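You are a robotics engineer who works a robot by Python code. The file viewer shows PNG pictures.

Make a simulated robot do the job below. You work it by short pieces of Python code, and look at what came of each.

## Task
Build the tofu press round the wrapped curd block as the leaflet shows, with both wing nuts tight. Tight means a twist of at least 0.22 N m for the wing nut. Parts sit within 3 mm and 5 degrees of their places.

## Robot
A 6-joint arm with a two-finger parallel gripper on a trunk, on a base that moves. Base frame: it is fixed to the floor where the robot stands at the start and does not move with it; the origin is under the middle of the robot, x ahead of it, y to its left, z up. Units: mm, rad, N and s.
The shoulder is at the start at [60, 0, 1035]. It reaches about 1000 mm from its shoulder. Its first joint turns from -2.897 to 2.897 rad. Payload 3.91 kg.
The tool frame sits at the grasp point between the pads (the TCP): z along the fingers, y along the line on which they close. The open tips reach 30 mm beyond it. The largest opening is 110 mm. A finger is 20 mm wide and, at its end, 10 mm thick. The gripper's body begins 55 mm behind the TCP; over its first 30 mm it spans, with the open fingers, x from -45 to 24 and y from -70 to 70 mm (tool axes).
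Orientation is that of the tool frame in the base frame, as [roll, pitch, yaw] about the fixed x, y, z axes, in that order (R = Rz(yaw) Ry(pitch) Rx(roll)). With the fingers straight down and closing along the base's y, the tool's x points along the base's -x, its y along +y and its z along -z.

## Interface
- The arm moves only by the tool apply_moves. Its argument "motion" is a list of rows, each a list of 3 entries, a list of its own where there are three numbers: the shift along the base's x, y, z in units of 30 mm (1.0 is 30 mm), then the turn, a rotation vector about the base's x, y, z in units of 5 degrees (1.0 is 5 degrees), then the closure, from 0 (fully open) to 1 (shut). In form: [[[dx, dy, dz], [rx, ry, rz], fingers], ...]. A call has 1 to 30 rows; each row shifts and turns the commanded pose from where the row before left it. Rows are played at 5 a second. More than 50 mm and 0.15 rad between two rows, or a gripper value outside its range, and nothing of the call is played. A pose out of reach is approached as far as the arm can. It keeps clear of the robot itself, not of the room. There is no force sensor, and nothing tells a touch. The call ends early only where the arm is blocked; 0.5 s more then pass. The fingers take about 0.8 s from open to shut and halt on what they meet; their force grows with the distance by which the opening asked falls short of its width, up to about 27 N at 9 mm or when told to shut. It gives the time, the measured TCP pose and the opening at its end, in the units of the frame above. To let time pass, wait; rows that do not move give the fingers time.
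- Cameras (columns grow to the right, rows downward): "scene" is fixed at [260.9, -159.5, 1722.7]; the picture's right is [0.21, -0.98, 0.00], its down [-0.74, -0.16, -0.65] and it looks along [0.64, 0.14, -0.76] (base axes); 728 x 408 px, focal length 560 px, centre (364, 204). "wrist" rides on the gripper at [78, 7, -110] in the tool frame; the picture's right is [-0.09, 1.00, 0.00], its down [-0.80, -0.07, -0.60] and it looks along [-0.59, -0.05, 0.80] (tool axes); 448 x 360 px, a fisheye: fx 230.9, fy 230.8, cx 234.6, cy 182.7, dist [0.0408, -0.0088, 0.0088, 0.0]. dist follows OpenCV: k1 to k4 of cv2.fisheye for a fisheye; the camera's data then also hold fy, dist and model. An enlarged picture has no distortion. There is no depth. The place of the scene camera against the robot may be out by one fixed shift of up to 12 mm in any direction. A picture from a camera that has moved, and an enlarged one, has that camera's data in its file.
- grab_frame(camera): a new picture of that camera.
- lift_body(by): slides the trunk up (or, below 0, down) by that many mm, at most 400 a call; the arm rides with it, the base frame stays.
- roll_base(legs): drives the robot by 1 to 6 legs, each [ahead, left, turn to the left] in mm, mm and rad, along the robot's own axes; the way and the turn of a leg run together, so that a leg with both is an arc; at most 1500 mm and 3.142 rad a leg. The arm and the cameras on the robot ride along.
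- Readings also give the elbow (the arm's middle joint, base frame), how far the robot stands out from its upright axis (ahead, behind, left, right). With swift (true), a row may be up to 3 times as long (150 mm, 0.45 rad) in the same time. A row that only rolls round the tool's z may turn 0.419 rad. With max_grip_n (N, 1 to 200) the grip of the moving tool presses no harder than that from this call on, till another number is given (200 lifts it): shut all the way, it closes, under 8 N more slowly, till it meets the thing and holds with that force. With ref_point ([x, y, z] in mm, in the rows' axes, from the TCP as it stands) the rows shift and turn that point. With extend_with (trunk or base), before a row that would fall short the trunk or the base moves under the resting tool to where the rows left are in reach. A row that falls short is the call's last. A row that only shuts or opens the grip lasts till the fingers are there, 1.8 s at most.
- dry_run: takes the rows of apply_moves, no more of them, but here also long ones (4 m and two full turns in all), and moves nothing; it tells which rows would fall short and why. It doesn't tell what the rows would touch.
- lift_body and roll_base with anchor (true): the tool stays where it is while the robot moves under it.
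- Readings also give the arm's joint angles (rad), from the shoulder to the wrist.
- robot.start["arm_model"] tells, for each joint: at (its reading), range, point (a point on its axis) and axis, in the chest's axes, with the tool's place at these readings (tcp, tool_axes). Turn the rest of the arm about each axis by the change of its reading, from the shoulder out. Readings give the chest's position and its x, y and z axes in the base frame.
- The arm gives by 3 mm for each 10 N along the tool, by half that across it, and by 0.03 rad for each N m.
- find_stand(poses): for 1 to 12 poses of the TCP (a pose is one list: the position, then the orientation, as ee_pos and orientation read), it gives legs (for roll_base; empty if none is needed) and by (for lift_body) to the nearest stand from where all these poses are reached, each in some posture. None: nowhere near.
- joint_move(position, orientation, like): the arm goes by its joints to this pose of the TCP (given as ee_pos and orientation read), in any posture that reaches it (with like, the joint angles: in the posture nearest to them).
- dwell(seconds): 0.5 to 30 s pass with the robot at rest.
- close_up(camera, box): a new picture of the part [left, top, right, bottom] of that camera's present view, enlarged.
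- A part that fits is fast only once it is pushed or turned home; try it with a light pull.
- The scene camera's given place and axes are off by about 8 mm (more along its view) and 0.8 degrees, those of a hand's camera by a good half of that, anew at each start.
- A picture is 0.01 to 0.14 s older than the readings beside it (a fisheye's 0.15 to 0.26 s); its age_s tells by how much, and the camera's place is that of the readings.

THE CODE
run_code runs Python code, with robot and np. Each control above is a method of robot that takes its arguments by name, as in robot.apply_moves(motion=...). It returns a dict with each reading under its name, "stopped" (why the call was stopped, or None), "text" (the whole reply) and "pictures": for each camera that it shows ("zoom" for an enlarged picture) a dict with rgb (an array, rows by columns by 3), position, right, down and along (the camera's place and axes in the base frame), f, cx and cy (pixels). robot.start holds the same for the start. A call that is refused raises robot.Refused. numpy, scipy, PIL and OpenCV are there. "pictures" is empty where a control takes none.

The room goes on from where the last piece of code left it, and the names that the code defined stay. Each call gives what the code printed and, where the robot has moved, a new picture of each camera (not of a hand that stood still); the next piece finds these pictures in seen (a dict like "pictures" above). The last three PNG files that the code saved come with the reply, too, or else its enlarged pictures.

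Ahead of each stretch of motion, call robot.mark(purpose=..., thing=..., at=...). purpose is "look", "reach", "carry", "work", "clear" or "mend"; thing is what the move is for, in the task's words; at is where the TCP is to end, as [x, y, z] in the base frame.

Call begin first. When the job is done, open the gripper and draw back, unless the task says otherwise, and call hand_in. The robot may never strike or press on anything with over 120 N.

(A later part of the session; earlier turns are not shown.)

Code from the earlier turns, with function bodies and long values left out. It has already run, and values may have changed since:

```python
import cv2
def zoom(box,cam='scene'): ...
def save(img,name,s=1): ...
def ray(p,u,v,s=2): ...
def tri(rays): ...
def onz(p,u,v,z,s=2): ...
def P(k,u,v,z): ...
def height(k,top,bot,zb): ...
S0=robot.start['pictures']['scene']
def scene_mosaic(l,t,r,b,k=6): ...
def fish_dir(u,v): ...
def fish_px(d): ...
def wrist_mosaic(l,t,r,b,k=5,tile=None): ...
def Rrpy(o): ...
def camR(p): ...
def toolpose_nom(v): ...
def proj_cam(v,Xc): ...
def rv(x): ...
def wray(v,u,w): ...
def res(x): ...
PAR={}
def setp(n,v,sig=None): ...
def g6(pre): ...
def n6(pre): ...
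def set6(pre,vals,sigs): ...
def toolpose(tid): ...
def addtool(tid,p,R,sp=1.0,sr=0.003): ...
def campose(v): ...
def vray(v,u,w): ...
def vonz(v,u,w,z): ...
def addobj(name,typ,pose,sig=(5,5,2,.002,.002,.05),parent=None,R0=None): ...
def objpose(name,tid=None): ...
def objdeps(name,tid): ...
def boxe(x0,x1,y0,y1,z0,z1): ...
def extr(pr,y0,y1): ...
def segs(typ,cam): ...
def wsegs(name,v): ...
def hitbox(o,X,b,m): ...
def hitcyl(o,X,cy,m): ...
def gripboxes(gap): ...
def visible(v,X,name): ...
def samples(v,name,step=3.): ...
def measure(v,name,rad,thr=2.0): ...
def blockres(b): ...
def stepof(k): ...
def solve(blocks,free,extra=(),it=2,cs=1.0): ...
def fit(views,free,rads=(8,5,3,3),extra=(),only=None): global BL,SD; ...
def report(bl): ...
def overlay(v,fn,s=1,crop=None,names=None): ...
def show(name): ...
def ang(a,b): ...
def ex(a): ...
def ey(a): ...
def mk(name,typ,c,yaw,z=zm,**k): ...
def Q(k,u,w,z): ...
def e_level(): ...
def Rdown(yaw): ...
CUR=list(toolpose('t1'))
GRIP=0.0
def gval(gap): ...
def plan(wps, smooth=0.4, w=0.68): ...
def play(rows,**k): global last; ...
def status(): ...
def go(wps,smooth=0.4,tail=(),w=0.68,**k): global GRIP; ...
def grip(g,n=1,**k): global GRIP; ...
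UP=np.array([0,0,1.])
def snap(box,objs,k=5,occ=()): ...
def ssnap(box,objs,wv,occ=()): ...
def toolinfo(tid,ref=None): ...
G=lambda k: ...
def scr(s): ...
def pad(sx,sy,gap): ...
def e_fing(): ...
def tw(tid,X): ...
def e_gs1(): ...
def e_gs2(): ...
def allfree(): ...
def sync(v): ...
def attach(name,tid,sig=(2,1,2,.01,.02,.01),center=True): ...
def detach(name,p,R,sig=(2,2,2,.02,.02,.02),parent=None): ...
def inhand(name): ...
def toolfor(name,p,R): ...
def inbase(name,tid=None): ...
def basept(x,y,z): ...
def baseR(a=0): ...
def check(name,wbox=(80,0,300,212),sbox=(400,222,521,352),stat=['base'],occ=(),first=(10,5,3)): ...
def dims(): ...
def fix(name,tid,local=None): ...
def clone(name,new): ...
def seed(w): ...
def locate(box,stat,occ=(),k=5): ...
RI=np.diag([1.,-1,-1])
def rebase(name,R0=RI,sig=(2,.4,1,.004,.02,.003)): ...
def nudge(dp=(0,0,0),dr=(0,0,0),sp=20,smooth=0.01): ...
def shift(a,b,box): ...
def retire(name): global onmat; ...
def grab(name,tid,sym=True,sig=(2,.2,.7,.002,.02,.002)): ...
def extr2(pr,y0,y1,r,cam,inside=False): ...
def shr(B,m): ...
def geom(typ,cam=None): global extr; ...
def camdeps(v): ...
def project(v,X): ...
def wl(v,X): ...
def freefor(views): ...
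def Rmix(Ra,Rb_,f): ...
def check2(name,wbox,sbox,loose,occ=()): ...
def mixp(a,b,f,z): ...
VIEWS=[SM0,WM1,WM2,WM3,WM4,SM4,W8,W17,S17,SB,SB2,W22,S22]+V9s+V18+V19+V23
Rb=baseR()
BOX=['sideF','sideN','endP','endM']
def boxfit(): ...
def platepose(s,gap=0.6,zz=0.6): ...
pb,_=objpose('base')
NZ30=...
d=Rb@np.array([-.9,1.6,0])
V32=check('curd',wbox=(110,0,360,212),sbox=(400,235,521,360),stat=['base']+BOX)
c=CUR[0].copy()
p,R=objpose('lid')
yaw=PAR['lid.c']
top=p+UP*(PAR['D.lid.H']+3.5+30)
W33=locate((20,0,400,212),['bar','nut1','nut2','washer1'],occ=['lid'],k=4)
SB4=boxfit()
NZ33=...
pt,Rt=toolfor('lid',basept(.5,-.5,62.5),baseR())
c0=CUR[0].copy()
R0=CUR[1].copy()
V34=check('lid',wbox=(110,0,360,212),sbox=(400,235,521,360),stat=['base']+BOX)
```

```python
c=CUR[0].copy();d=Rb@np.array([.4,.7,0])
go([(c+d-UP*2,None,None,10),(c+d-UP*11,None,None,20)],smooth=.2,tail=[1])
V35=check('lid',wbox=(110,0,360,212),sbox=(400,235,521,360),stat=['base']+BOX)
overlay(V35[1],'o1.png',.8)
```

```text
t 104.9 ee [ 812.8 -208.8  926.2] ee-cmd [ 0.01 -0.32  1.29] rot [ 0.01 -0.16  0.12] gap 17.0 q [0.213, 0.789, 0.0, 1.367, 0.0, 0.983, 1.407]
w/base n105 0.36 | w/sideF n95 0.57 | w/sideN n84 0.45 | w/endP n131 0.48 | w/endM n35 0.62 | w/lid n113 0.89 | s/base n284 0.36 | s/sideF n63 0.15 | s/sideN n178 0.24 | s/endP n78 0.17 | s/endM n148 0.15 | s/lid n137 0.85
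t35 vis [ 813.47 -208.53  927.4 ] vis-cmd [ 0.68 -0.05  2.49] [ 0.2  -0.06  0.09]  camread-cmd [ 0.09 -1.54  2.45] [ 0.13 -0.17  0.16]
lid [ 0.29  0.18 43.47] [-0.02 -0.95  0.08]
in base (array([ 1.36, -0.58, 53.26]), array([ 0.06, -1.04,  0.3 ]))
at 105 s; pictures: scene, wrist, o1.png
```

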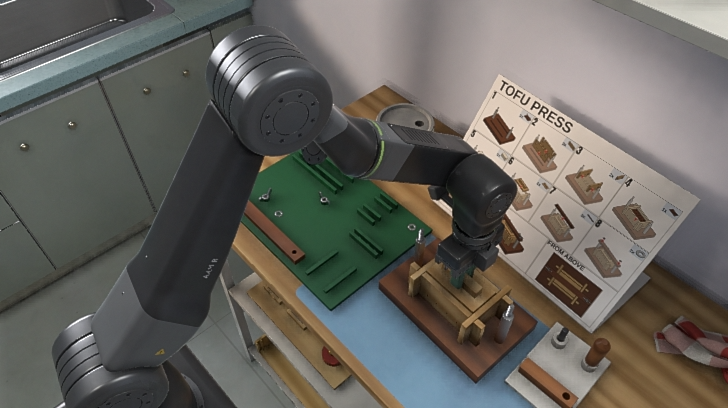

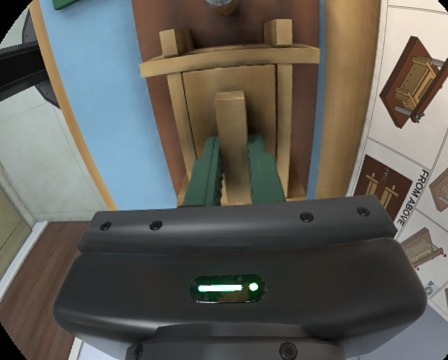

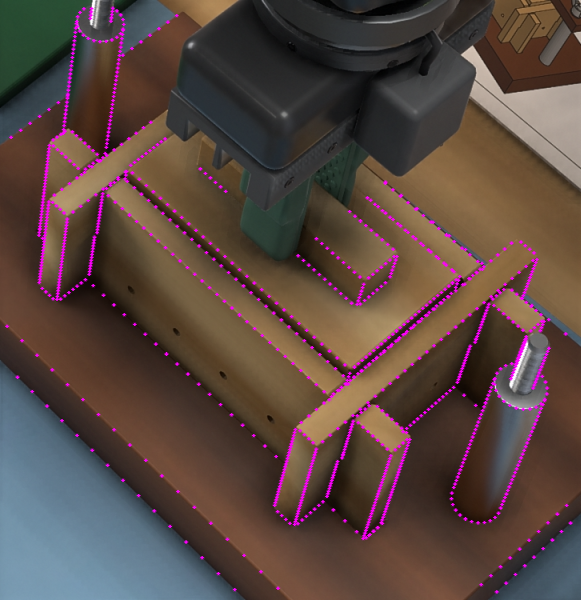

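```python
clone('lid','lidB');fix('lidB',V35[0]['tid'])
c=CUR[0].copy()
robot.mark(purpose='clear',thing='lid',at=(c+UP*40).tolist())
go([(c+UP*1.2,None,None,20)],smooth=.01,tail=[gval(32)])
CUR[0]=CUR[0]+np.array([.5,-.3,.6])
c0=CUR[0].copy();R0=CUR[1].copy()
p,R=objpose('bar');yaw=PAR['bar.c'];top=p+UP*(2.5+30)+ex(yaw)*18;Rt=Rdown(yaw)
robot.mark(purpose='reach',thing='cross bar',at=top.tolist())
go([(c0+UP*25,None,None,150),(mixp(c0,top,.06,990),None,None,220),(mixp(c0,top,.42,992),Rmix(R0,Rt,.4),gval(42),235),(top+UP*60,Rt,gval(42),235),(top+UP*18,None,None,130),(top,None,gval(38),60)],tail=[gval(38),1.0])
retire('bar')
W36=locate((180,0,448,212),['nut1','nut2','washer1'],occ=['bar'],k=5)
grab('bar',W36['tid'],sig=(1,.3,.7,.003,.01,.003));W36['objs'].append('bar');W36['occ']=[]
S36=ssnap((222,180,343,275),['bar','washer1','nut1'],W36)
fit([W36,S36],n6('bar')+n6(W36['tid']),rads=(8,5,3));report(BL);show('bar');toolinfo(W36['tid'])
SB5=boxfit();set6('lidB',[1,-.5,53.7,0,0,0],[1,1,1,.01,.01,.01]);SB5['objs'].append('lidB')
fit([SB5],n6('lidB'),rads=(6,4,3),only=['lidB']);report(BL);show('lidB')
overlay(SB5,'o1.png',1.5,crop=(250,180,750,600))
```

```text
t 105.6 ee [ 814.6 -209.1  926.8] ee-cmd [ 1.81 -0.62  0.69] rot [-0.09  0.28  0.01] gap 32.0 q [0.209, 0.792, 0.0, 1.363, -0.009, 0.988, 1.414]
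t 110.5 ee [922.9 214.4 841.8] ee-cmd [-0.07  0.47 -0.75] rot [-0.15  0.28 -0.15] gap 25.2 q [-0.707, 0.798, 0.0, 1.737, -0.005, 0.611, 2.297]
w/nut1 n60 1.53 | w/nut2 n30 0.27 | w/washer1 n43 0.94
t36 vis [922.4  213.82 841.45] vis-cmd [-0.57 -0.1  -1.1 ] [-0.25  0.13  0.02]  camread-cmd [-1.21 -0.17 -0.94] [-0.04  0.19 -0.01]
w/nut1 n60 1.40 | w/nut2 n30 0.26 | w/washer1 n43 1.00 | w/bar n48 0.48 | s/bar n93 0.19 | s/washer1 n48 0.41
bar [-17.78   0.    31.81] [-0.07 -0.8   0.12]
t36 vis [922.4  213.87 841.47] vis-cmd [-0.57 -0.06 -1.08] [-0.26  0.13  0.02]  camread-cmd [-1.21 -0.17 -0.94] [-0.04  0.19 -0.01]
s/base n431 0.29 | s/sideF n131 0.19 | s/sideN n179 0.20 | s/endP n131 0.12 | s/endM n148 0.11
sideF [  0.35 -36.46  -6.  ] [ 0.01  0.   -0.02]
sideN [ 0.36 35.45 -6.  ] [ 0.02 -0.   -0.03]
endP [62.08 -0.83 -0.  ] [ 0.01 -0.   90.07]
endM [-61.03  -0.77  -0.  ] [-0.01 -0.   90.06]
s/lidB n225 0.54
lidB [ 0.64 -0.31 53.69] [ 0.2  -0.08  0.02]
at 111 s; pictures: scene, wrist, o1.png
```

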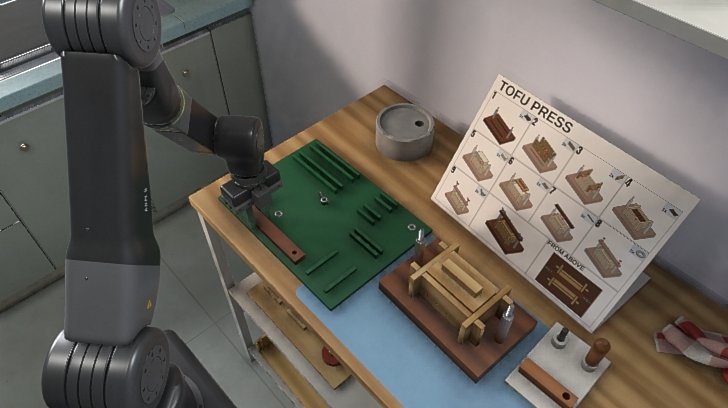

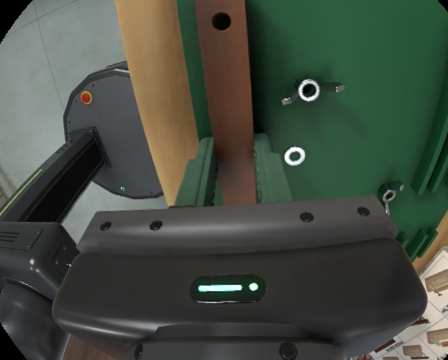

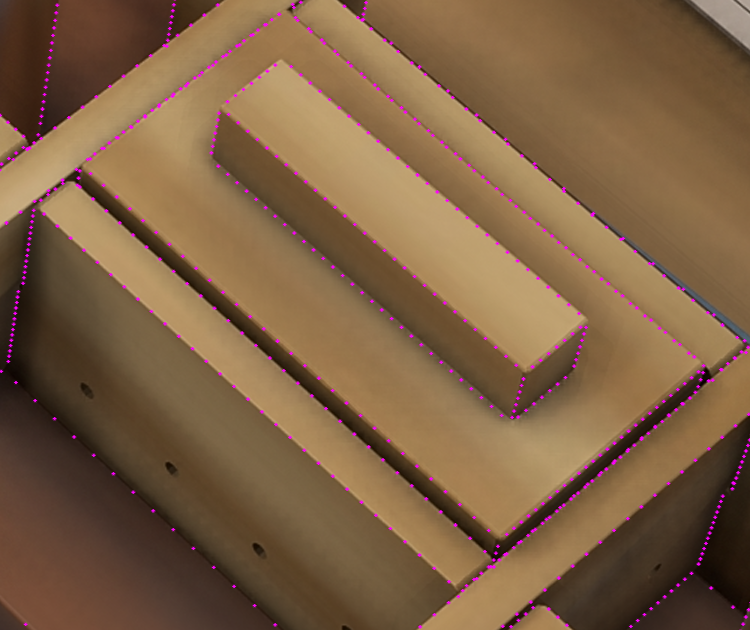

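```python
NZ36=[dict(zoom([278,58,350,122],'wrist'),cam='wrist',tid=W36['tid']),dict(zoom([265,126,325,186],'wrist'),cam='wrist',tid=W36['tid'])]
setp('bar.b',np.radians(-.4),.01)
CUR[0]=CUR[0]+np.array([-.2,0,-.4])
pt,Rt=toolfor('bar',basept(0,0,115.5),baseR())
c0=CUR[0].copy();R0=CUR[1].copy()
robot.mark(purpose='carry',thing='cross bar',at=(pt-UP*33).tolist())
go([(c0+UP*15,None,None,70),(mixp(c0,pt,.05,925),None,None,190),(mixp(c0,pt,.4,1002),Rmix(R0,Rt,.5),None,235),(mixp(c0,pt,.93,1002),Rt,None,220),(pt+UP*12,Rt,None,100),(pt,None,None,40)],smooth=.4,tail=[1,1])
STAT=['base']+BOX+['lidB']
V37=check('bar',wbox=(130,0,340,212),sbox=(400,215,530,340),stat=STAT)
def holes(tid):
    p,R=objpose('bar',tid);return [Rb.T@(p+R@[s*PAR['D.bar.S'],0,0]-pb)-[s*PAR['D.base.S'],0,0] for s in(1,-1)]
print(holes(V37[0]['tid']))
hz=zoom([192,0,252,60],'wrist')
overlay(V37[1],'o1.png',.9);save(hz['rgb'],'o2.png')
```

```text
t 115.3 ee [ 826.2 -195.2  979. ] ee-cmd [ 2.93 -0.56  1.14] rot [-0.1   0.25  0.26] gap 25.2 q [0.175, 0.709, 0.0, 1.342, -0.012, 1.091, 1.449]
w/base n75 0.78 | w/sideF n93 0.64 | w/sideN n75 0.79 | w/endP n104 0.71 | w/endM n7 0.47 | w/lidB n44 1.87 | w/bar n48 1.17 | s/base n222 0.37 | s/sideF n17 0.96 | s/sideN n159 0.17 | s/endP n96 0.15 | s/endM n101 0.09 | s/lidB n176 0.86 | s/bar n138 0.18
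t37 vis [ 823.6  -195.12  978.6 ] vis-cmd [ 0.33 -0.48  0.74] [-0.18  0.24  0.3 ]  camread-cmd [0.83 0.31 0.38] [0.12 0.11 0.27]
bar [-17.61  -0.02  31.45] [-0.1  -0.35  0.09]
in base (array([ -0.18,  -0.57, 116.69]), array([0.03, 0.35, 0.26]))
[array([ -0.27,  -0.16, 116.09]), array([ -0.12,  -1.1 , 117.29])]
at 115 s; pictures: scene, wrist, o1.png, o2.png
```

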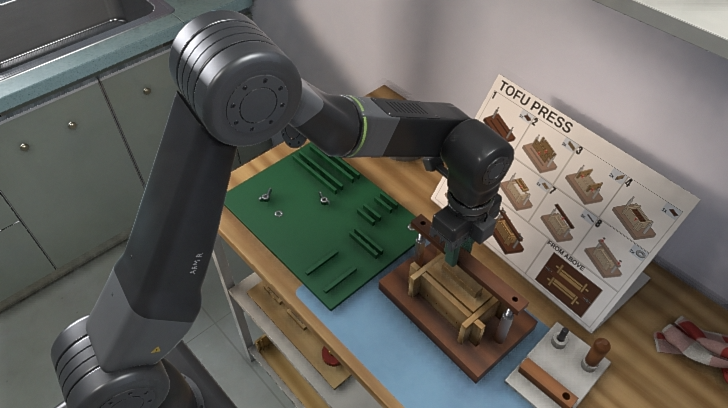

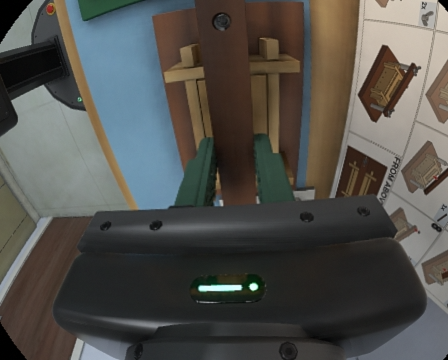

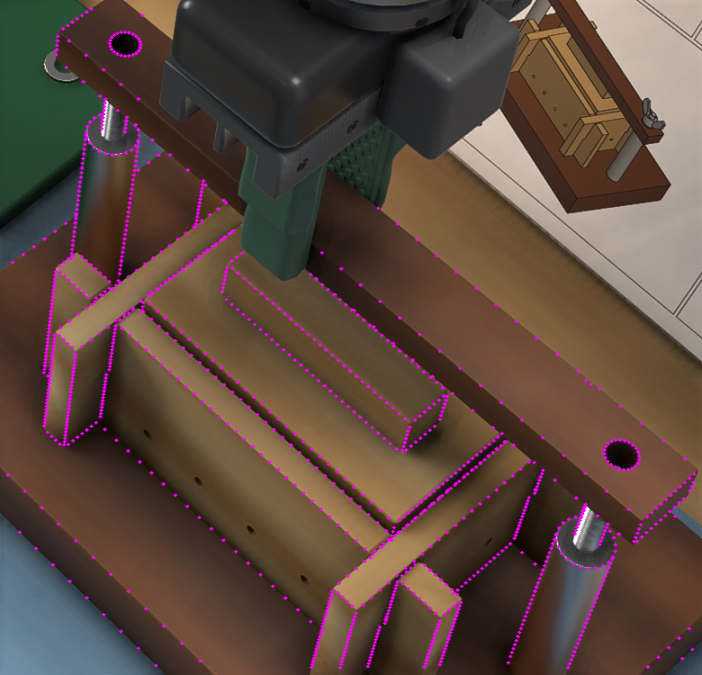

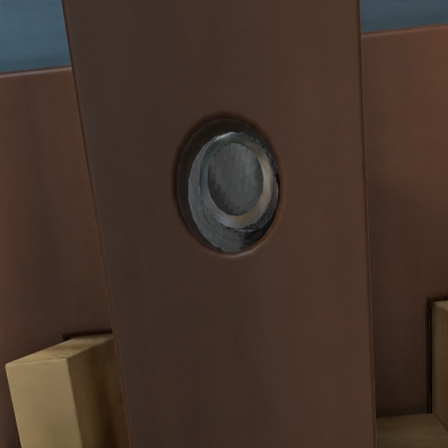

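```python
c=CUR[0].copy();d=Rb@np.array([.15,.3,0])
go([(c+d-UP*2,rv([0,0,np.radians(-.15)])@rv(Rb@[0,np.radians(-.2),0])@CUR[1],None,10),(c+d-UP*8.5,None,None,15)],smooth=.2,tail=[1])
V38=check('bar',wbox=(130,0,340,212),sbox=(400,215,530,340),stat=STAT[:-1]);print(holes(V38[0]['tid']))
save(V38[1]['rgb'],'o1.png',.5)
```

```text
t 116.6 ee [ 824.3 -194.9  971.3] ee-cmd [ 1.18 -0.56  1.94] rot [-0.21  0.34 -0.05] gap 25.2 q [0.175, 0.717, 0.0, 1.353, -0.01, 1.072, 1.457]
w/base n83 0.32 | w/sideF n95 0.52 | w/sideN n75 0.45 | w/endP n105 0.49 | w/endM n21 0.38 | w/bar n47 0.53 | s/base n213 0.32 | s/sideF n6 1.02 | s/sideN n159 0.18 | s/endP n94 0.16 | s/endM n107 0.12 | s/bar n143 0.27
t38 vis [ 823.45 -194.33  969.88] vis-cmd [0.33 0.01 0.52] [0.17 0.25 0.04]  camread-cmd [-0.02 -0.25  2.23] [0.06 0.29 0.03]
bar [-17.75   0.07  32.23] [-0.11 -0.24  0.19]
in base (array([  0.48,   0.17, 107.04]), array([ 0.23, -0.02, -0.04]))
[array([  0.4 ,   0.04, 107.09]), array([  0.54,   0.2 , 106.99])]
at 117 s; pictures: scene, wrist, o1.png
```

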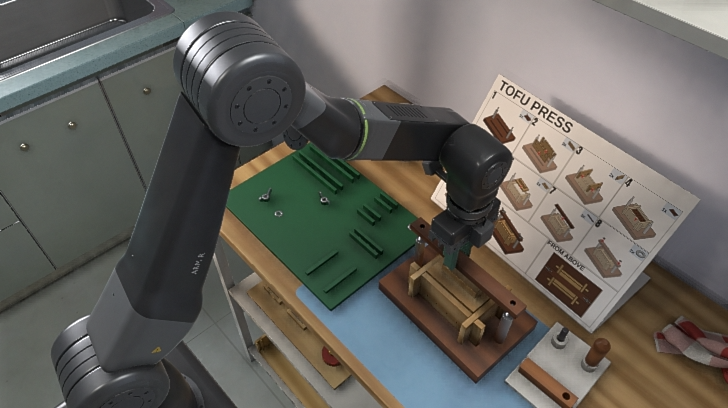

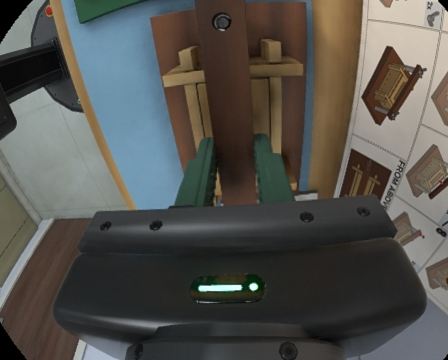

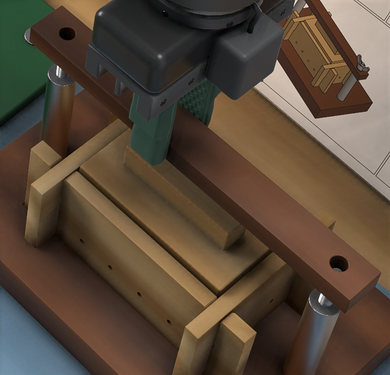

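```python
c=CUR[0].copy();d=Rb@np.array([-.35,-.1,0])
go([(c+d-UP*20,None,None,45),(c+d-UP*26.5,None,None,20)],smooth=.2,tail=[1])
V39=check('bar',wbox=(130,0,340,212),sbox=(400,215,530,340),stat=STAT[:-1]);print(holes(V39[0]['tid']))
zb=inbase('bar',V39[0]['tid'])[0][2]
if zb<83.2:
    addobj('barB','bar',[0,0,82,0,0,0],parent='base',sig=(1,1,.5,.005,.003,.005))
    robot.mark(purpose='clear',thing='cross bar',at=(CUR[0]+UP*40).tolist())
    grip(gval(38))
    CUR[0]=CUR[0]+np.array([.3,0,.3]);CUR[1]=rv(np.radians([0.05,.2,0]))@CUR[1]
    c0=CUR[0].copy();R0=CUR[1].copy()
    p,R=objpose('washer2');top=p+UP*(30+5);Rt=Rdown(np.radians(20))
    robot.mark(purpose='reach',thing='washer',at=(p+UP*30).tolist())
    go([(c0+UP*42,None,None,150),(mixp(c0,top,.8,990),Rmix(R0,Rt,.6),gval(28),220),(top+UP*75,Rt,None,220),(top+UP*15,None,None,140),(top,None,gval(26),50)],tail=[gval(26)])
    W40=locate((20,0,430,212),['base','barB','washer2','nut2','nut1','washer1','endP','sideF'],k=4)
    overlay(W40,'o1.png',.7)
```

```text
t 117.9 ee [ 824.  -194.1  944.9] ee-cmd [1.01 0.58 2.04] rot [-0.12  0.27  0.01] gap 25.2 q [0.176, 0.756, 0.0, 1.372, -0.009, 1.016, 1.454]
w/base n79 0.41 | w/sideF n100 0.51 | w/sideN n89 0.49 | w/endP n109 0.39 | w/endM n17 0.37 | w/bar n44 0.85 | s/base n178 0.39 | s/sideF n34 0.03 | s/sideN n159 0.25 | s/endP n87 0.15 | s/endM n105 0.14 | s/bar n129 0.37
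t39 vis [ 822.99 -194.35  944.58] vis-cmd [-0.01  0.33  1.72] [0.15 0.18 0.06]  camread-cmd [-1.64  0.17  0.97] [0.04 0.2  0.02]
bar [-17.96   0.13  32.02] [-0.11 -0.32  0.11]
in base (array([ 0.  ,  0.42, 81.94]), array([ 0.16, -0.13, -0.09]))
[array([-0.08,  0.22, 82.19]), array([ 0.06,  0.55, 81.7 ])]
t 118.7 ee [ 823.8 -193.5  942.4] ee-cmd [ 0.81  1.18 -0.46] rot [-0.12  0.27  0.01] gap 38.3 q [0.176, 0.757, 0.0, 1.374, -0.009, 1.012, 1.456]
t 122.5 ee [980.3 -97.  845.1] ee-cmd [0.33 2.76 0.1 ] rot [-0.17  0.37 -0.29] gap 25.8 q [-0.12, 1.002, 0.0, 1.222, -0.003, 0.92, 2.334]
w/washer2 n48 0.39
t40 vis [980.25 -98.45 845.51] vis-cmd [0.28 1.31 0.5 ] [-0.02  0.19 -0.18]  camread-cmd [-0.04  2.74 -0.27] [ 0.01  0.18 -0.18]
at 123 s; pictures: scene, wrist, o1.png
```

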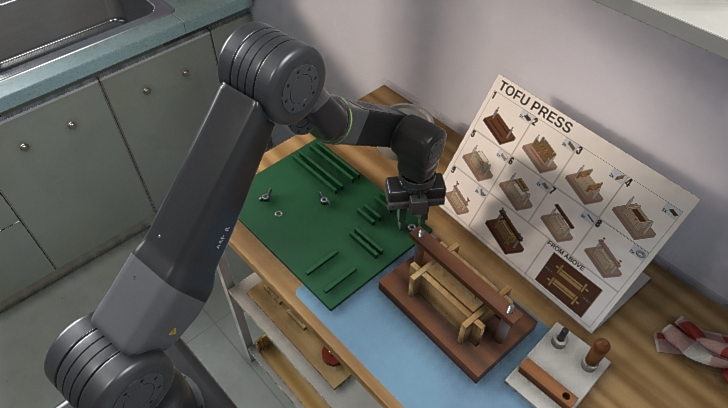

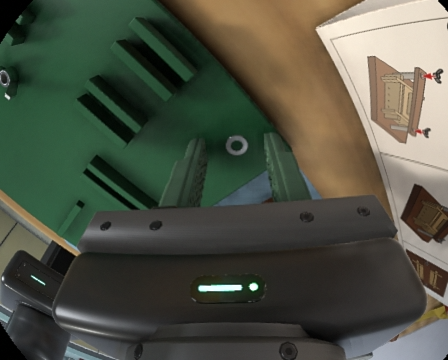

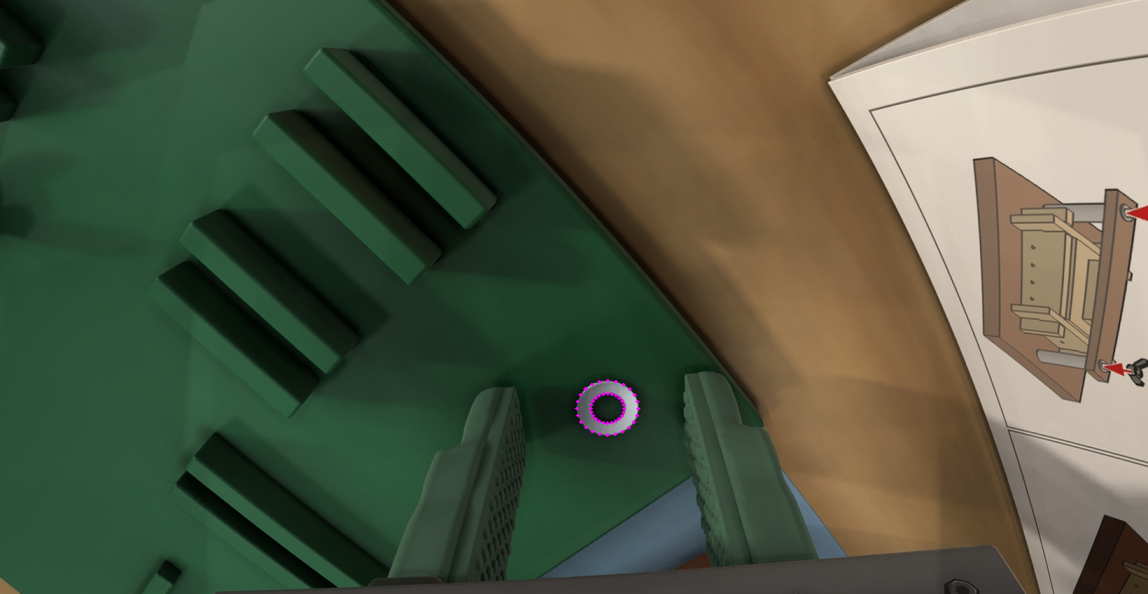

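```python
p,R=objpose('washer2');p40,_=toolpose(W40['tid']);CUR[0]=CUR[0]+.7*(p40-CUR[0])
go([(p+UP*(30-.5),rv(np.radians([0,-.12,0]))@CUR[1],None,15)],smooth=.2,tail=[GRIP,GRIP])
def tipview(w,sbox=None):
    p,R=toolpose(w['tid']);u=project(dict(S0,cam='scene'),p+R[:,2]*25)
    s=dict(zoom([float(u[0]-40),float(u[1]-25),float(u[0]+40),float(u[1]+25)]),cam='scene',tid=w['tid'],gap=w['gap']);return s
W41=locate((180,100,300,212),['washer2'],k=6);S41=tipview(W41);S41['objs']=['washer2']
def drawpads(v,fn,s=2):
    im=cv2.resize(v['rgb'],None,fx=s,fy=s,interpolation=cv2.INTER_CUBIC)
    for sx in(1,-1):
        for sy in(1,-1):
            q=project(v,tw(v['tid'],pad(sx,sy,v['gap'])))*s;cv2.circle(im,(int(q[0]),int(q[1])),2,(255,0,255),-1)
    return im
print(toolpose(W41['tid'])[1].T@(p-toolpose(W41['tid'])[0]))
save(drawpads(S41,'',2)[150:700,400:1100],'o1.png');save(drawpads(W41,'',1),'o2.png')
```

```text
t 123.6 ee [981.2 -98.7 841. ] ee-cmd [1.23 1.06 1.5 ] rot [-0.17  0.49 -0.29] gap 25.5 q [-0.12, 1.012, 0.0, 1.215, -0.003, 0.916, 2.334]
w/washer2 n48 0.56
t41 vis [979.82 -98.97 840.93] vis-cmd [-0.15  0.79  1.42] [ 0.08  0.32 -0.21]  camread-cmd [-0.77  0.21  0.62] [ 0.08  0.31 -0.21]
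[-0.04  0.87 30.92]
at 124 s; pictures: scene, wrist, o1.png, o2.png
```

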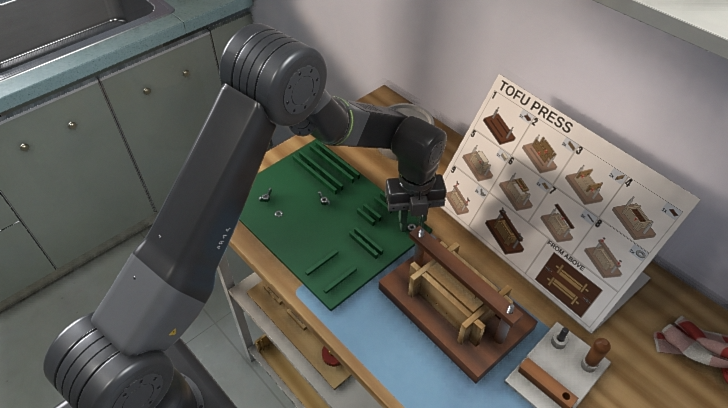

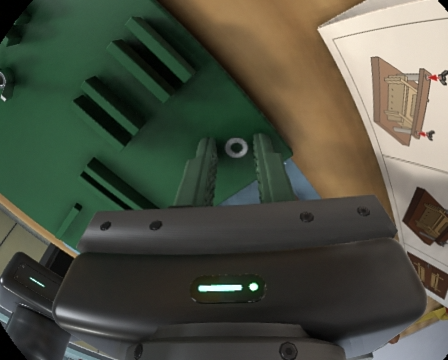

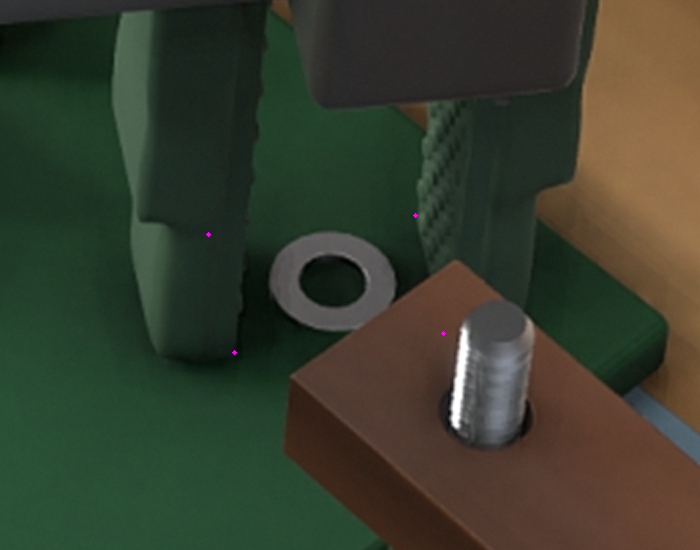

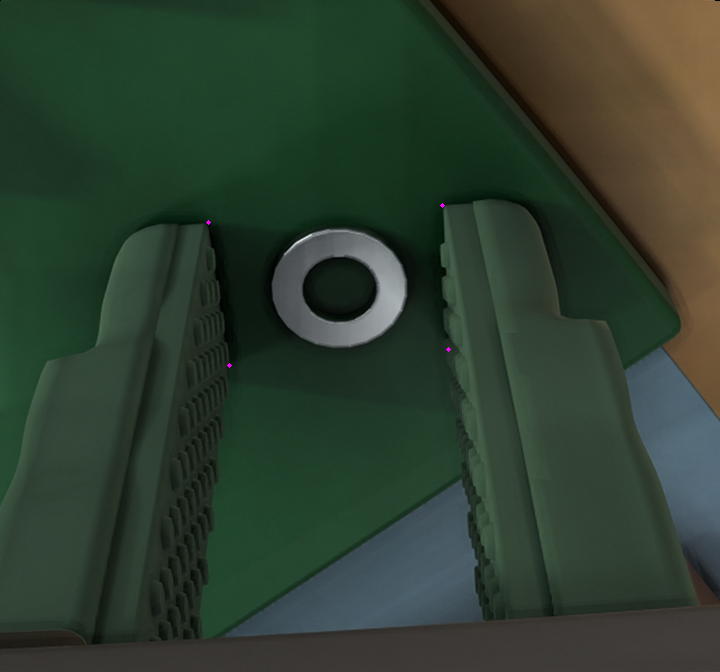

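```python
c=CUR[0].copy()
go([(c+CUR[1][:,1]*.4-UP*.8,None,None,10)],smooth=.01,tail=[1.0],max_grip_n=12)
W42=snap((180,100,300,212),['washer2'],k=6);S42=tipview(W42)
save(drawpads(S42,'',2)[150:700,400:1100],'o1.png',.7);save(drawpads(W42,'',1),'o2.png',.7)
```

```text
t 125.1 ee [ 981.4 -100.3  839.5] ee-cmd [ 1.29 -0.16  0.79] rot [-0.16  0.12  0.23] gap 14.2 q [-0.119, 1.012, 0.0, 1.216, -0.003, 0.909, 2.323]
at 125 s; pictures: scene, wrist, o1.png, o2.png
```

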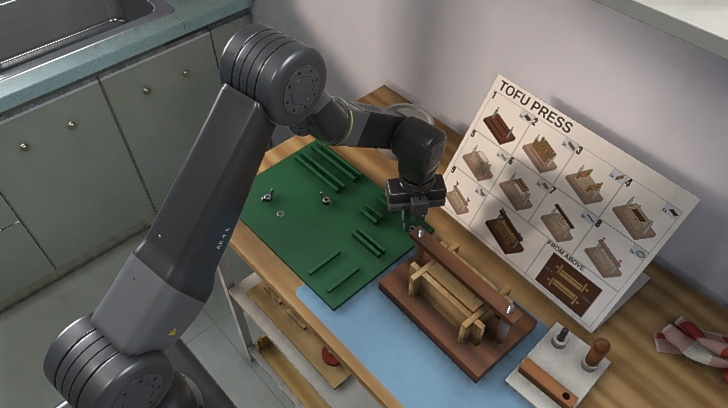

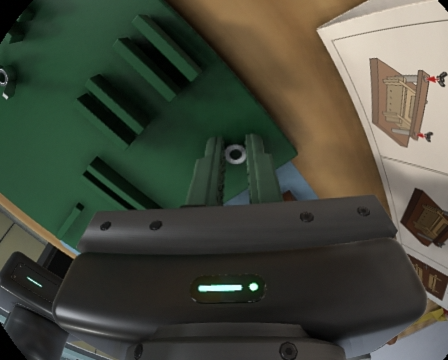

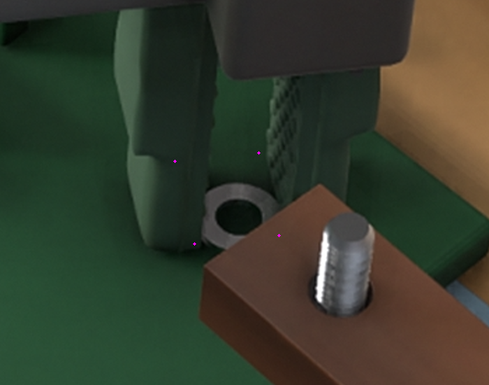

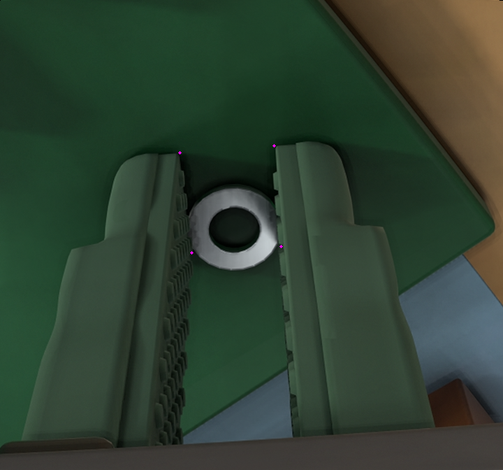

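```python
retire('washer2')
addobj('washer2','washer',[-4,0,30,0,0,0],sig=(3,.3,.4,.02,.05,.001),parent='tool',R0=RI)
for v in(W42,S42): v['objs']=['washer2']
fit([W42],n6('washer2'),rads=(12,6,3,3));report(BL);show('washer2')
def holdat(name,p,yaw):
    Rt=Rdown(yaw);return p-Rt@inhand(name)[0],Rt
Ss=PAR['D.base.S']
pt,Rt=holdat('washer2',basept(Ss,0,115),np.radians(20))
c0=CUR[0].copy()
robot.mark(purpose='carry',thing='washer',at=(pt-UP*19).tolist())
go([(c0+UP*12,None,None,50),(mixp(c0,pt,.12,985),None,None,200),(mixp(c0,pt,.9,996),Rt,None,180),(pt+UP*10,Rt,None,80),(pt,None,None,35)],smooth=.4,tail=[1,1])
STAT=['base','barB']+BOX
def studcheck(name,wbox=(90,20,380,212),k=5,rads=(8,5,3,3)):
    w=snap(wbox,STAT+[name],k=k);seed(w);fit([w],n6(w['tid']),rads=(18,10,5,3),only=STAT)
    s=tipview(w);s['objs']=STAT+[name]
    fit([w,s],n6(w['tid'])+n6(name),rads=rads);report(BL);toolinfo(w['tid']);show(name)
    p,r=inbase(name,w['tid']);print('from stud',p-[np.sign(p[0])*Ss,0,0],r);return w,s
V43=studcheck('washer2')
overlay(V43[0],'o1.png',.8);overlay(V43[1],'o2.png',1.5,crop=(200,60,520,380))
```

```text
w/washer2 n38 0.43
washer2 [-4.69 -0.   29.82] [ 0.49 -0.05  0.  ]
t 128.0 ee [ 877.2 -124.8  975.6] ee-cmd [-0.19  0.83  0.09] rot [-0.47  0.01  0.23] gap 14.2 q [0.014, 0.686, 0.0, 1.393, -0.007, 1.056, 2.19]
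w/base n195 0.52 | w/barB n55 0.62 | w/sideF n102 0.52 | w/sideN n21 0.49 | w/endP n67 0.31 | w/endM n23 0.52 | w/washer2 n38 0.57 | s/base n19 0.70 | s/barB n42 0.49 | s/sideF n8 0.10 | s/endP n15 0.70 | s/washer2 n36 0.28
t43 vis [ 876.83 -126.17  974.94] vis-cmd [-0.56 -0.54 -0.56] [-0.28 -0.07  0.44]  camread-cmd [-1.43 -0.18 -0.56] [-0.19 -0.1   0.36]
washer2 [-5.   -0.05 30.29] [ 0.49  0.66 -0.  ]
from stud [ -1.11   0.18 113.97] [  0.18   0.69 -33.11]
at 128 s; pictures: scene, wrist, o1.png, o2.png
```

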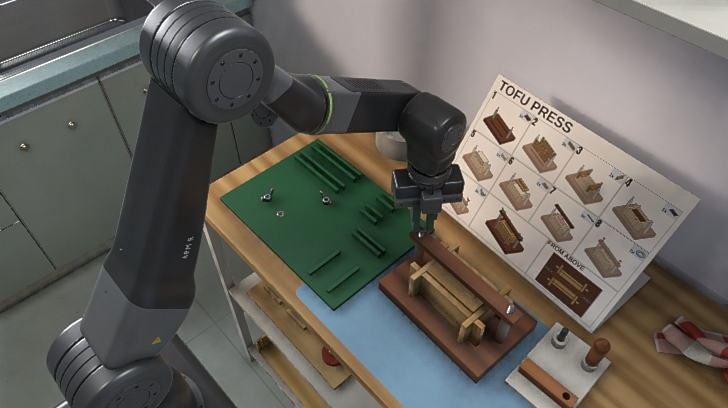

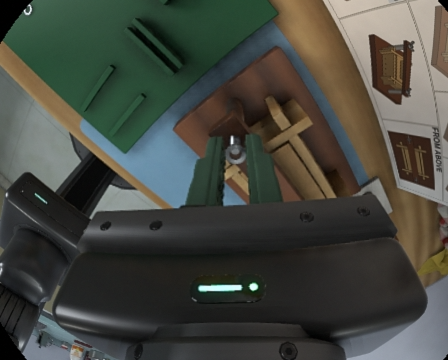

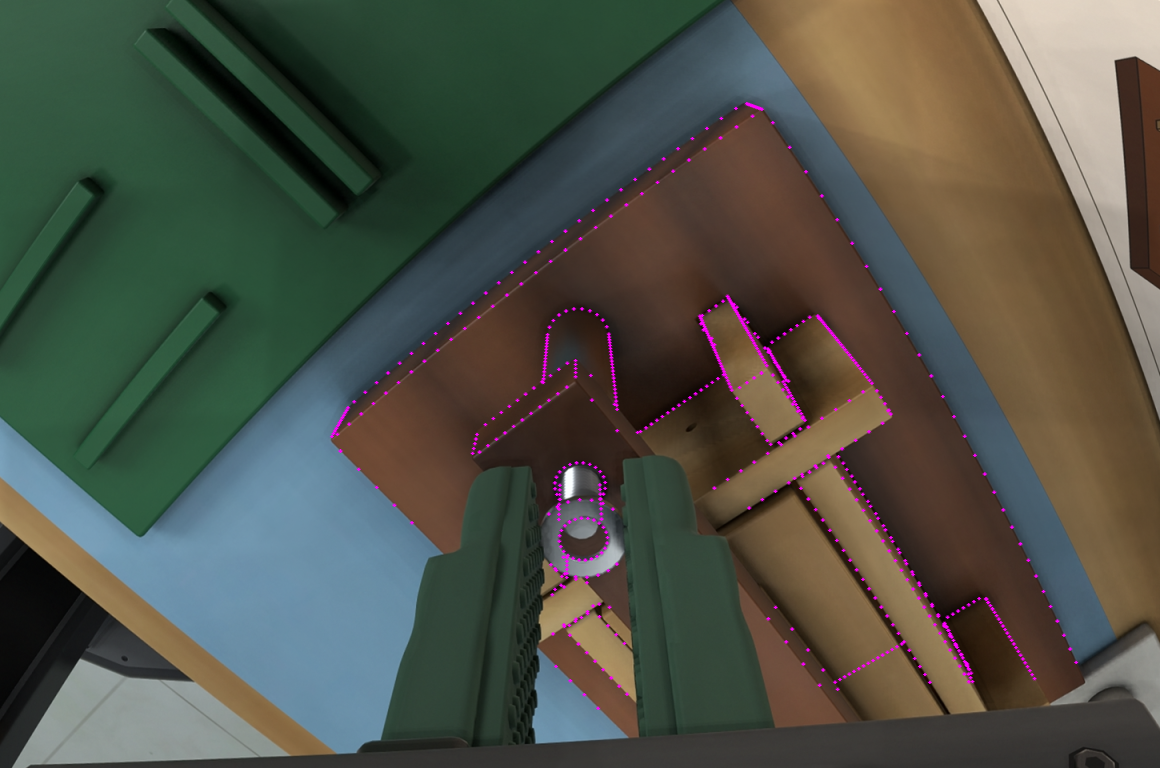

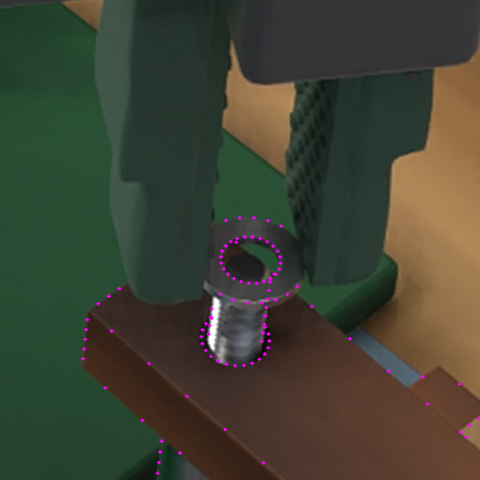

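```python
c=CUR[0].copy();d=Rb@np.array([.85,-.15,0])
go([(c+d-UP*.5,None,None,5),(c+d-UP*5,None,None,10)],smooth=.2,tail=[1,1])
V44=studcheck('washer2')
save(np.hstack([V44[1]['rgb'][60:380,200:520],V44[0]['rgb'][500:820,570:890]]),'o1.png',1.5)
```

```text
t 130.1 ee [ 879.  -125.5  970.3] ee-cmd [ 0.99 -0.46 -0.21] rot [-0.47  0.01  0.23] gap 14.2 q [0.014, 0.695, 0.0, 1.395, -0.005, 1.045, 2.189]
w/base n190 0.59 | w/barB n47 0.69 | w/sideF n109 0.52 | w/sideN n20 0.37 | w/endP n73 0.39 | w/endM n22 0.37 | w/washer2 n38 0.30 | s/base n18 0.59 | s/barB n40 0.45 | s/sideF n8 0.14 | s/endP n18 0.70 | s/washer2 n31 0.40
t44 vis [ 877.49 -126.18  970.21] vis-cmd [-0.52 -1.14 -0.29] [-0.29 -0.1   0.42]  camread-cmd [-1.88 -1.47 -0.08] [-0.25 -0.12  0.42]
washer2 [-4.91 -0.05 30.11] [ 0.58 -2.3   0.  ]
from stud [ -0.64  -0.41 109.42] [  0.25  -2.3  -33.11]
at 130 s; pictures: scene, wrist, o1.png
```

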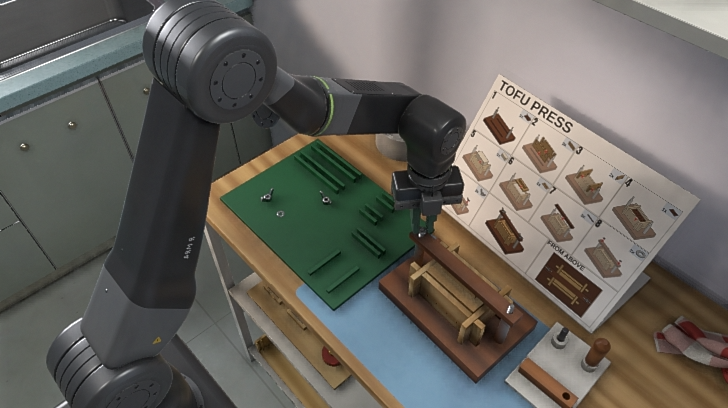

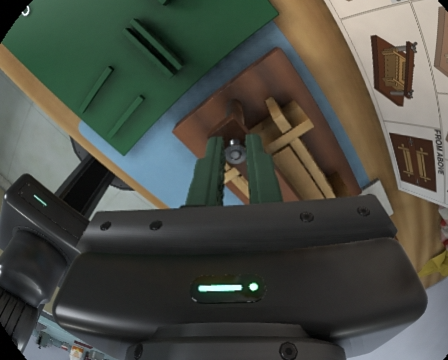

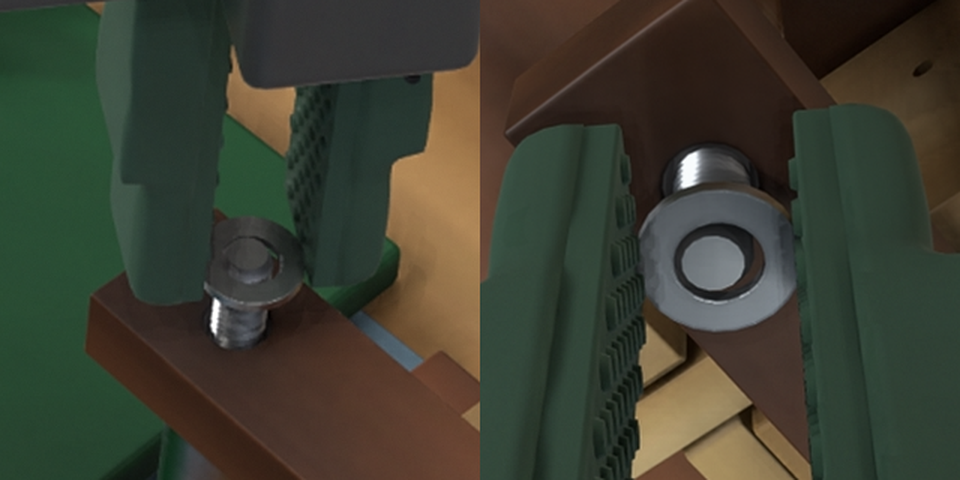

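```python
SM6=scene_mosaic(245,175,345,232);SM6['objs']=['washer1','nut1','nut2']
for n in SM6['objs']:
    clone(n,n+'_0');d=g6(n);set6(n,[d[0]-2,d[1]-4,PAR['mat.z'],0,0,0],[5,5,.05,.001,.001,.001])
for v in VIEWS: v['objs']=[(n+'_0' if n in SM6['objs'] else n) for n in v['objs']]
fit([SM6],sum([n6(n) for n in SM6['objs']],[]),rads=(12,8,5,3,3));report(BL)
for n in SM6['objs']: show(n);print(g6(n)[:3]-g6(n+'_0')[:3])
c=CUR[0].copy();d=Rb@np.array([.5,.35,0])
go([(c+d-UP*2,None,None,10),(c+d-UP*12.3,None,None,25)],smooth=.2,tail=[1])
robot.mark(purpose='clear',thing='washer',at=(CUR[0]+UP*30).tolist())
grip(gval(26),max_grip_n=200)
s=dict(zoom([380,205,460,255]),cam='scene')
overlay(SM6,'o1.png',1.5);save(s['rgb'],'o2.png')
```

```text
s/washer1 n48 0.28 | s/nut1 n64 1.28 | s/nut2 n64 0.65
washer1 [952.86 177.25 810.03] [ 0. -0. -0.]
[ 0.55 -3.66 -0.02]
nut1 [984.99 216.69 810.03] [-0.  0. -0.]
[-0.63 -4.01  0.06]
nut2 [1005.56   91.7   810.03] [ 0.  0. -0.]
[ 0.76 -3.86  0.  ]
t 131.3 ee [ 877.9 -124.2  958.3] ee-cmd [-0.13  0.23  0.09] rot [-0.54 -0.14  0.23] gap 14.2 q [0.012, 0.709, 0.0, 1.41, -0.007, 1.014, 2.192]
t 132.1 ee [ 876.5 -125.1  956.1] ee-cmd [-1.53 -0.67 -2.11] rot [-0.09 -0.03 -0.  ] gap 26.5 q [0.014, 0.71, 0.0, 1.408, -0.002, 1.019, 2.194]
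at 132 s; pictures: scene, wrist, o1.png, o2.png
```

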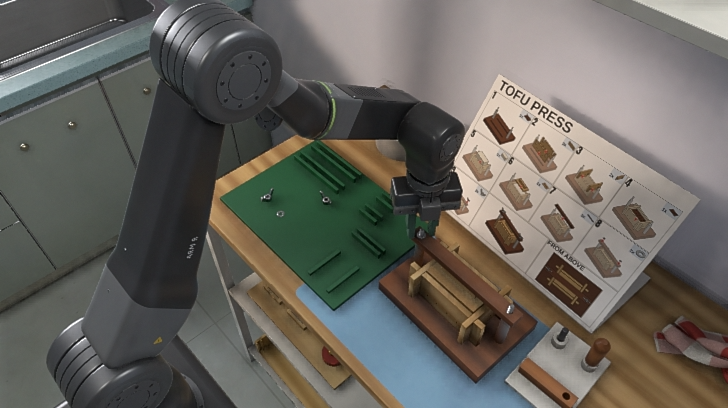

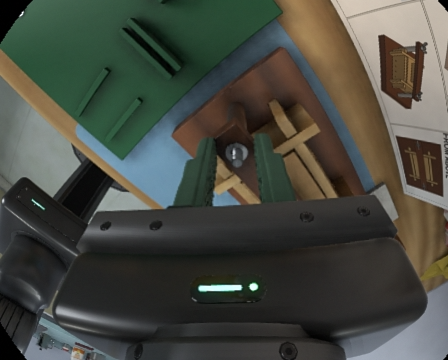

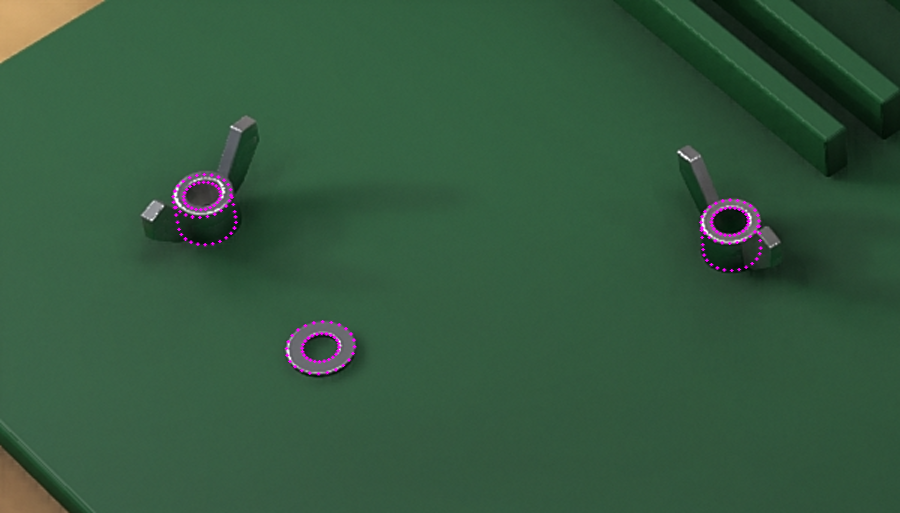

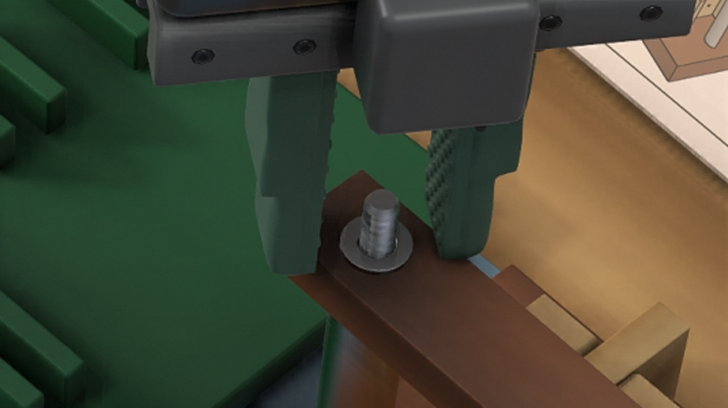

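```python
CUR[0]=CUR[0]+np.array([-.4,-.5,-.2]);CUR[1]=rv(np.radians([-.15,0,.15]))@CUR[1]
c0=CUR[0].copy();R0=CUR[1].copy()
p,R=objpose('washer1');top=p+UP*(30+2.5);Rt=Rdown(np.radians(24))
robot.mark(purpose='reach',thing='washer',at=(p+UP*30).tolist())
go([(c0+UP*35,None,None,130),(mixp(c0,top,.3,990),Rmix(R0,Rt,.3),None,220),(top+UP*55,Rt,None,235),(top+UP*14,None,None,130),(top,None,None,45)],tail=[GRIP,GRIP])
W45=locate((120,10,330,212),['washer1','nut1','nut2'],k=6)
p45,R45=toolpose(W45['tid']);u=project(dict(S0,cam='scene'),p45+UP*15)
S45=scene_mosaic(int(u[0]-45),int(u[1]-34),int(u[0]+45),int(u[1]+34));S45.update(tid=W45['tid'],gap=W45['gap'],objs=['washer1'])
im=drawpads(S45,'',2)
for X in tw(W45['tid'],scr(-1)):
    q=project(S45,X)*2;cv2.circle(im,(int(q[0]),int(q[1])),2,(255,0,255),-1);print(q)
for sx,sy in((-1,-1),(-1,1)): print(project(S45,tw(W45['tid'],pad(sx,sy,W45['gap'])))*2)
save(im,'o1.png');print(R45.T@(p-p45))
```

```text
t 135.4 ee [954.8 179.5 842. ] ee-cmd [ 1.94  2.25 -0.53] rot [-0.08  0.09 -0.05] gap 26.5 q [-0.623, 0.834, 0.0, 1.634, -0.003, 0.674, 2.765]
w/washer1 n48 0.69 | w/nut1 n55 0.89
t45 vis [951.94 177.26 841.86] vis-cmd [-0.92  0.   -0.67] [ 0.15 -0.21  0.39]  camread-cmd [-0.06  2.17  0.12] [ 0.05 -0.02 -0.19]
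[239.71 367.97]
[367.76 349.38]
[675.71 304.67]
[801.57 286.39]
[495.55 639.62]
[654.55 615.56]
[ 0.7   0.41 31.83]
at 135 s; pictures: scene, wrist, o1.png
```

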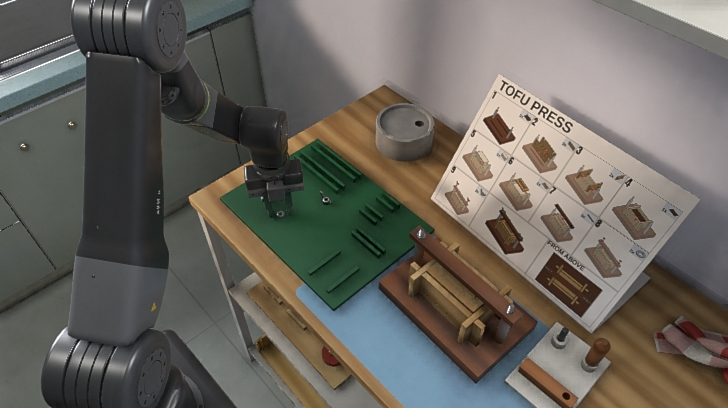

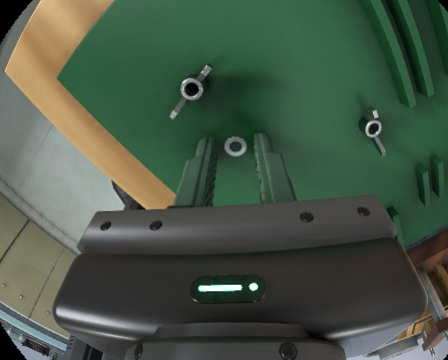

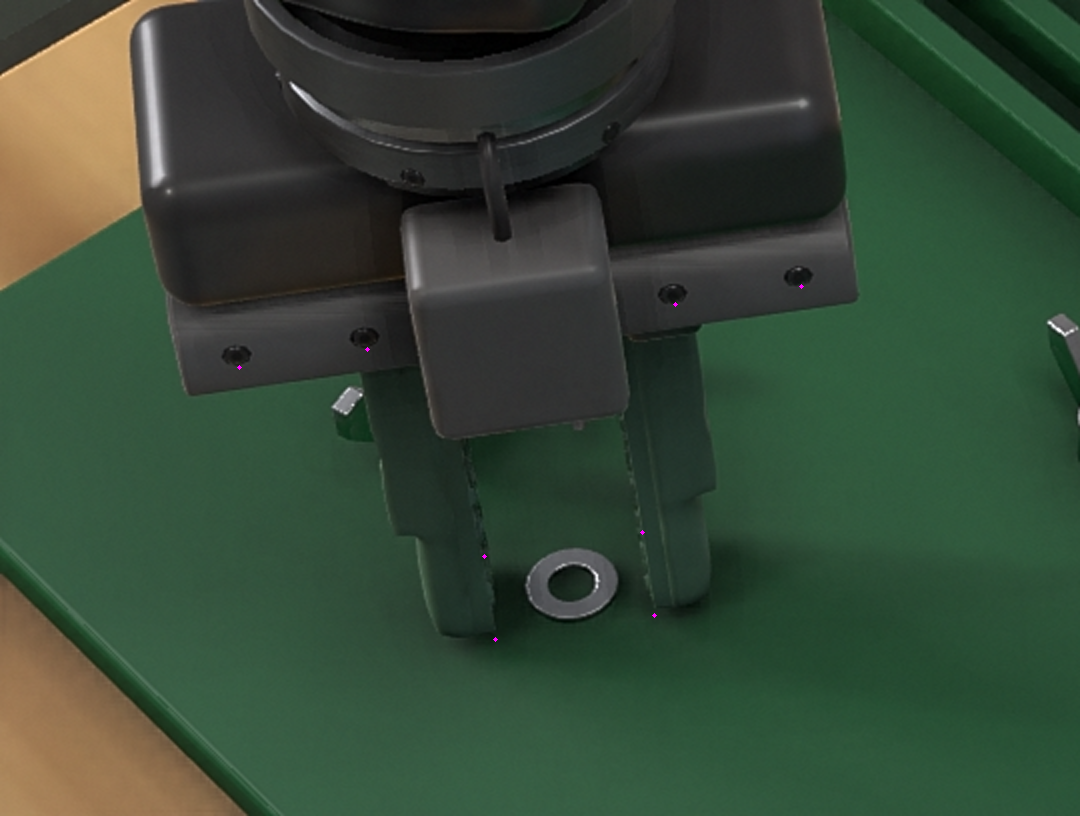

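```python
def screwfit(w,s,picks,free,sgn=-1,idx=(0,1,2,3),pads=(),sc=2,rads=(5,3,3)):
    def e():
        o=[(project(s,tw(w['tid'],scr(sgn)[list(idx)]))*sc-picks).ravel()/1.0]
        for (sx,sy),m in pads: o.append((project(s,tw(w['tid'],pad(sx,sy,w['gap'])))*sc-m)/2.5)
        return np.concatenate(o)
    fit([w,s],n6(w['tid'])+free,rads=rads,extra=[(e,n6(w['tid']))]);report(BL);toolinfo(w['tid']);print('screw res',e())
W45['objs']=['washer1']
screwfit(W45,S45,np.array([(236,355),(364,338),(672,294),(798,276)]),['washer1.x','washer1.y'],pads=[((-1,-1),(494,632)),((-1,1),(654,606))])
p45,R45=toolpose(W45['tid']);p=objpose('washer1')[0];print(p,R45.T@(p-p45),[round(SD[k],2) for k in n6(W45['tid'])[:3]])
print([tw(W45['tid'],pad(sx,sy,26))[2]-PAR['mat.z'] for sx in(1,-1) for sy in(1,-1)])
```

```text
w/washer1 n48 0.46 | s/washer1 n48 0.32
t45 vis [952.81 177.6  843.31] vis-cmd [-0.05  0.34  0.78] [-0.06 -0.05 -0.15]  camread-cmd [-0.06  2.17  0.12] [ 0.05 -0.02 -0.19]
screw res [-0.18  0.04 -0.05 -0.84  0.24  0.15  0.3   0.56  0.07 -0.71 -0.25  0.43]
[952.89 177.26 810.03] [-0.07  0.29 33.28] [np.float64(0.06), np.float64(0.06), np.float64(0.15)]
[np.float64(3.1523872516138454), np.float64(3.116275253261165), np.float64(3.1444503564445085), np.float64(3.108338358091828)]
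at 135 s; pictures: none, as the robot has not moved
```

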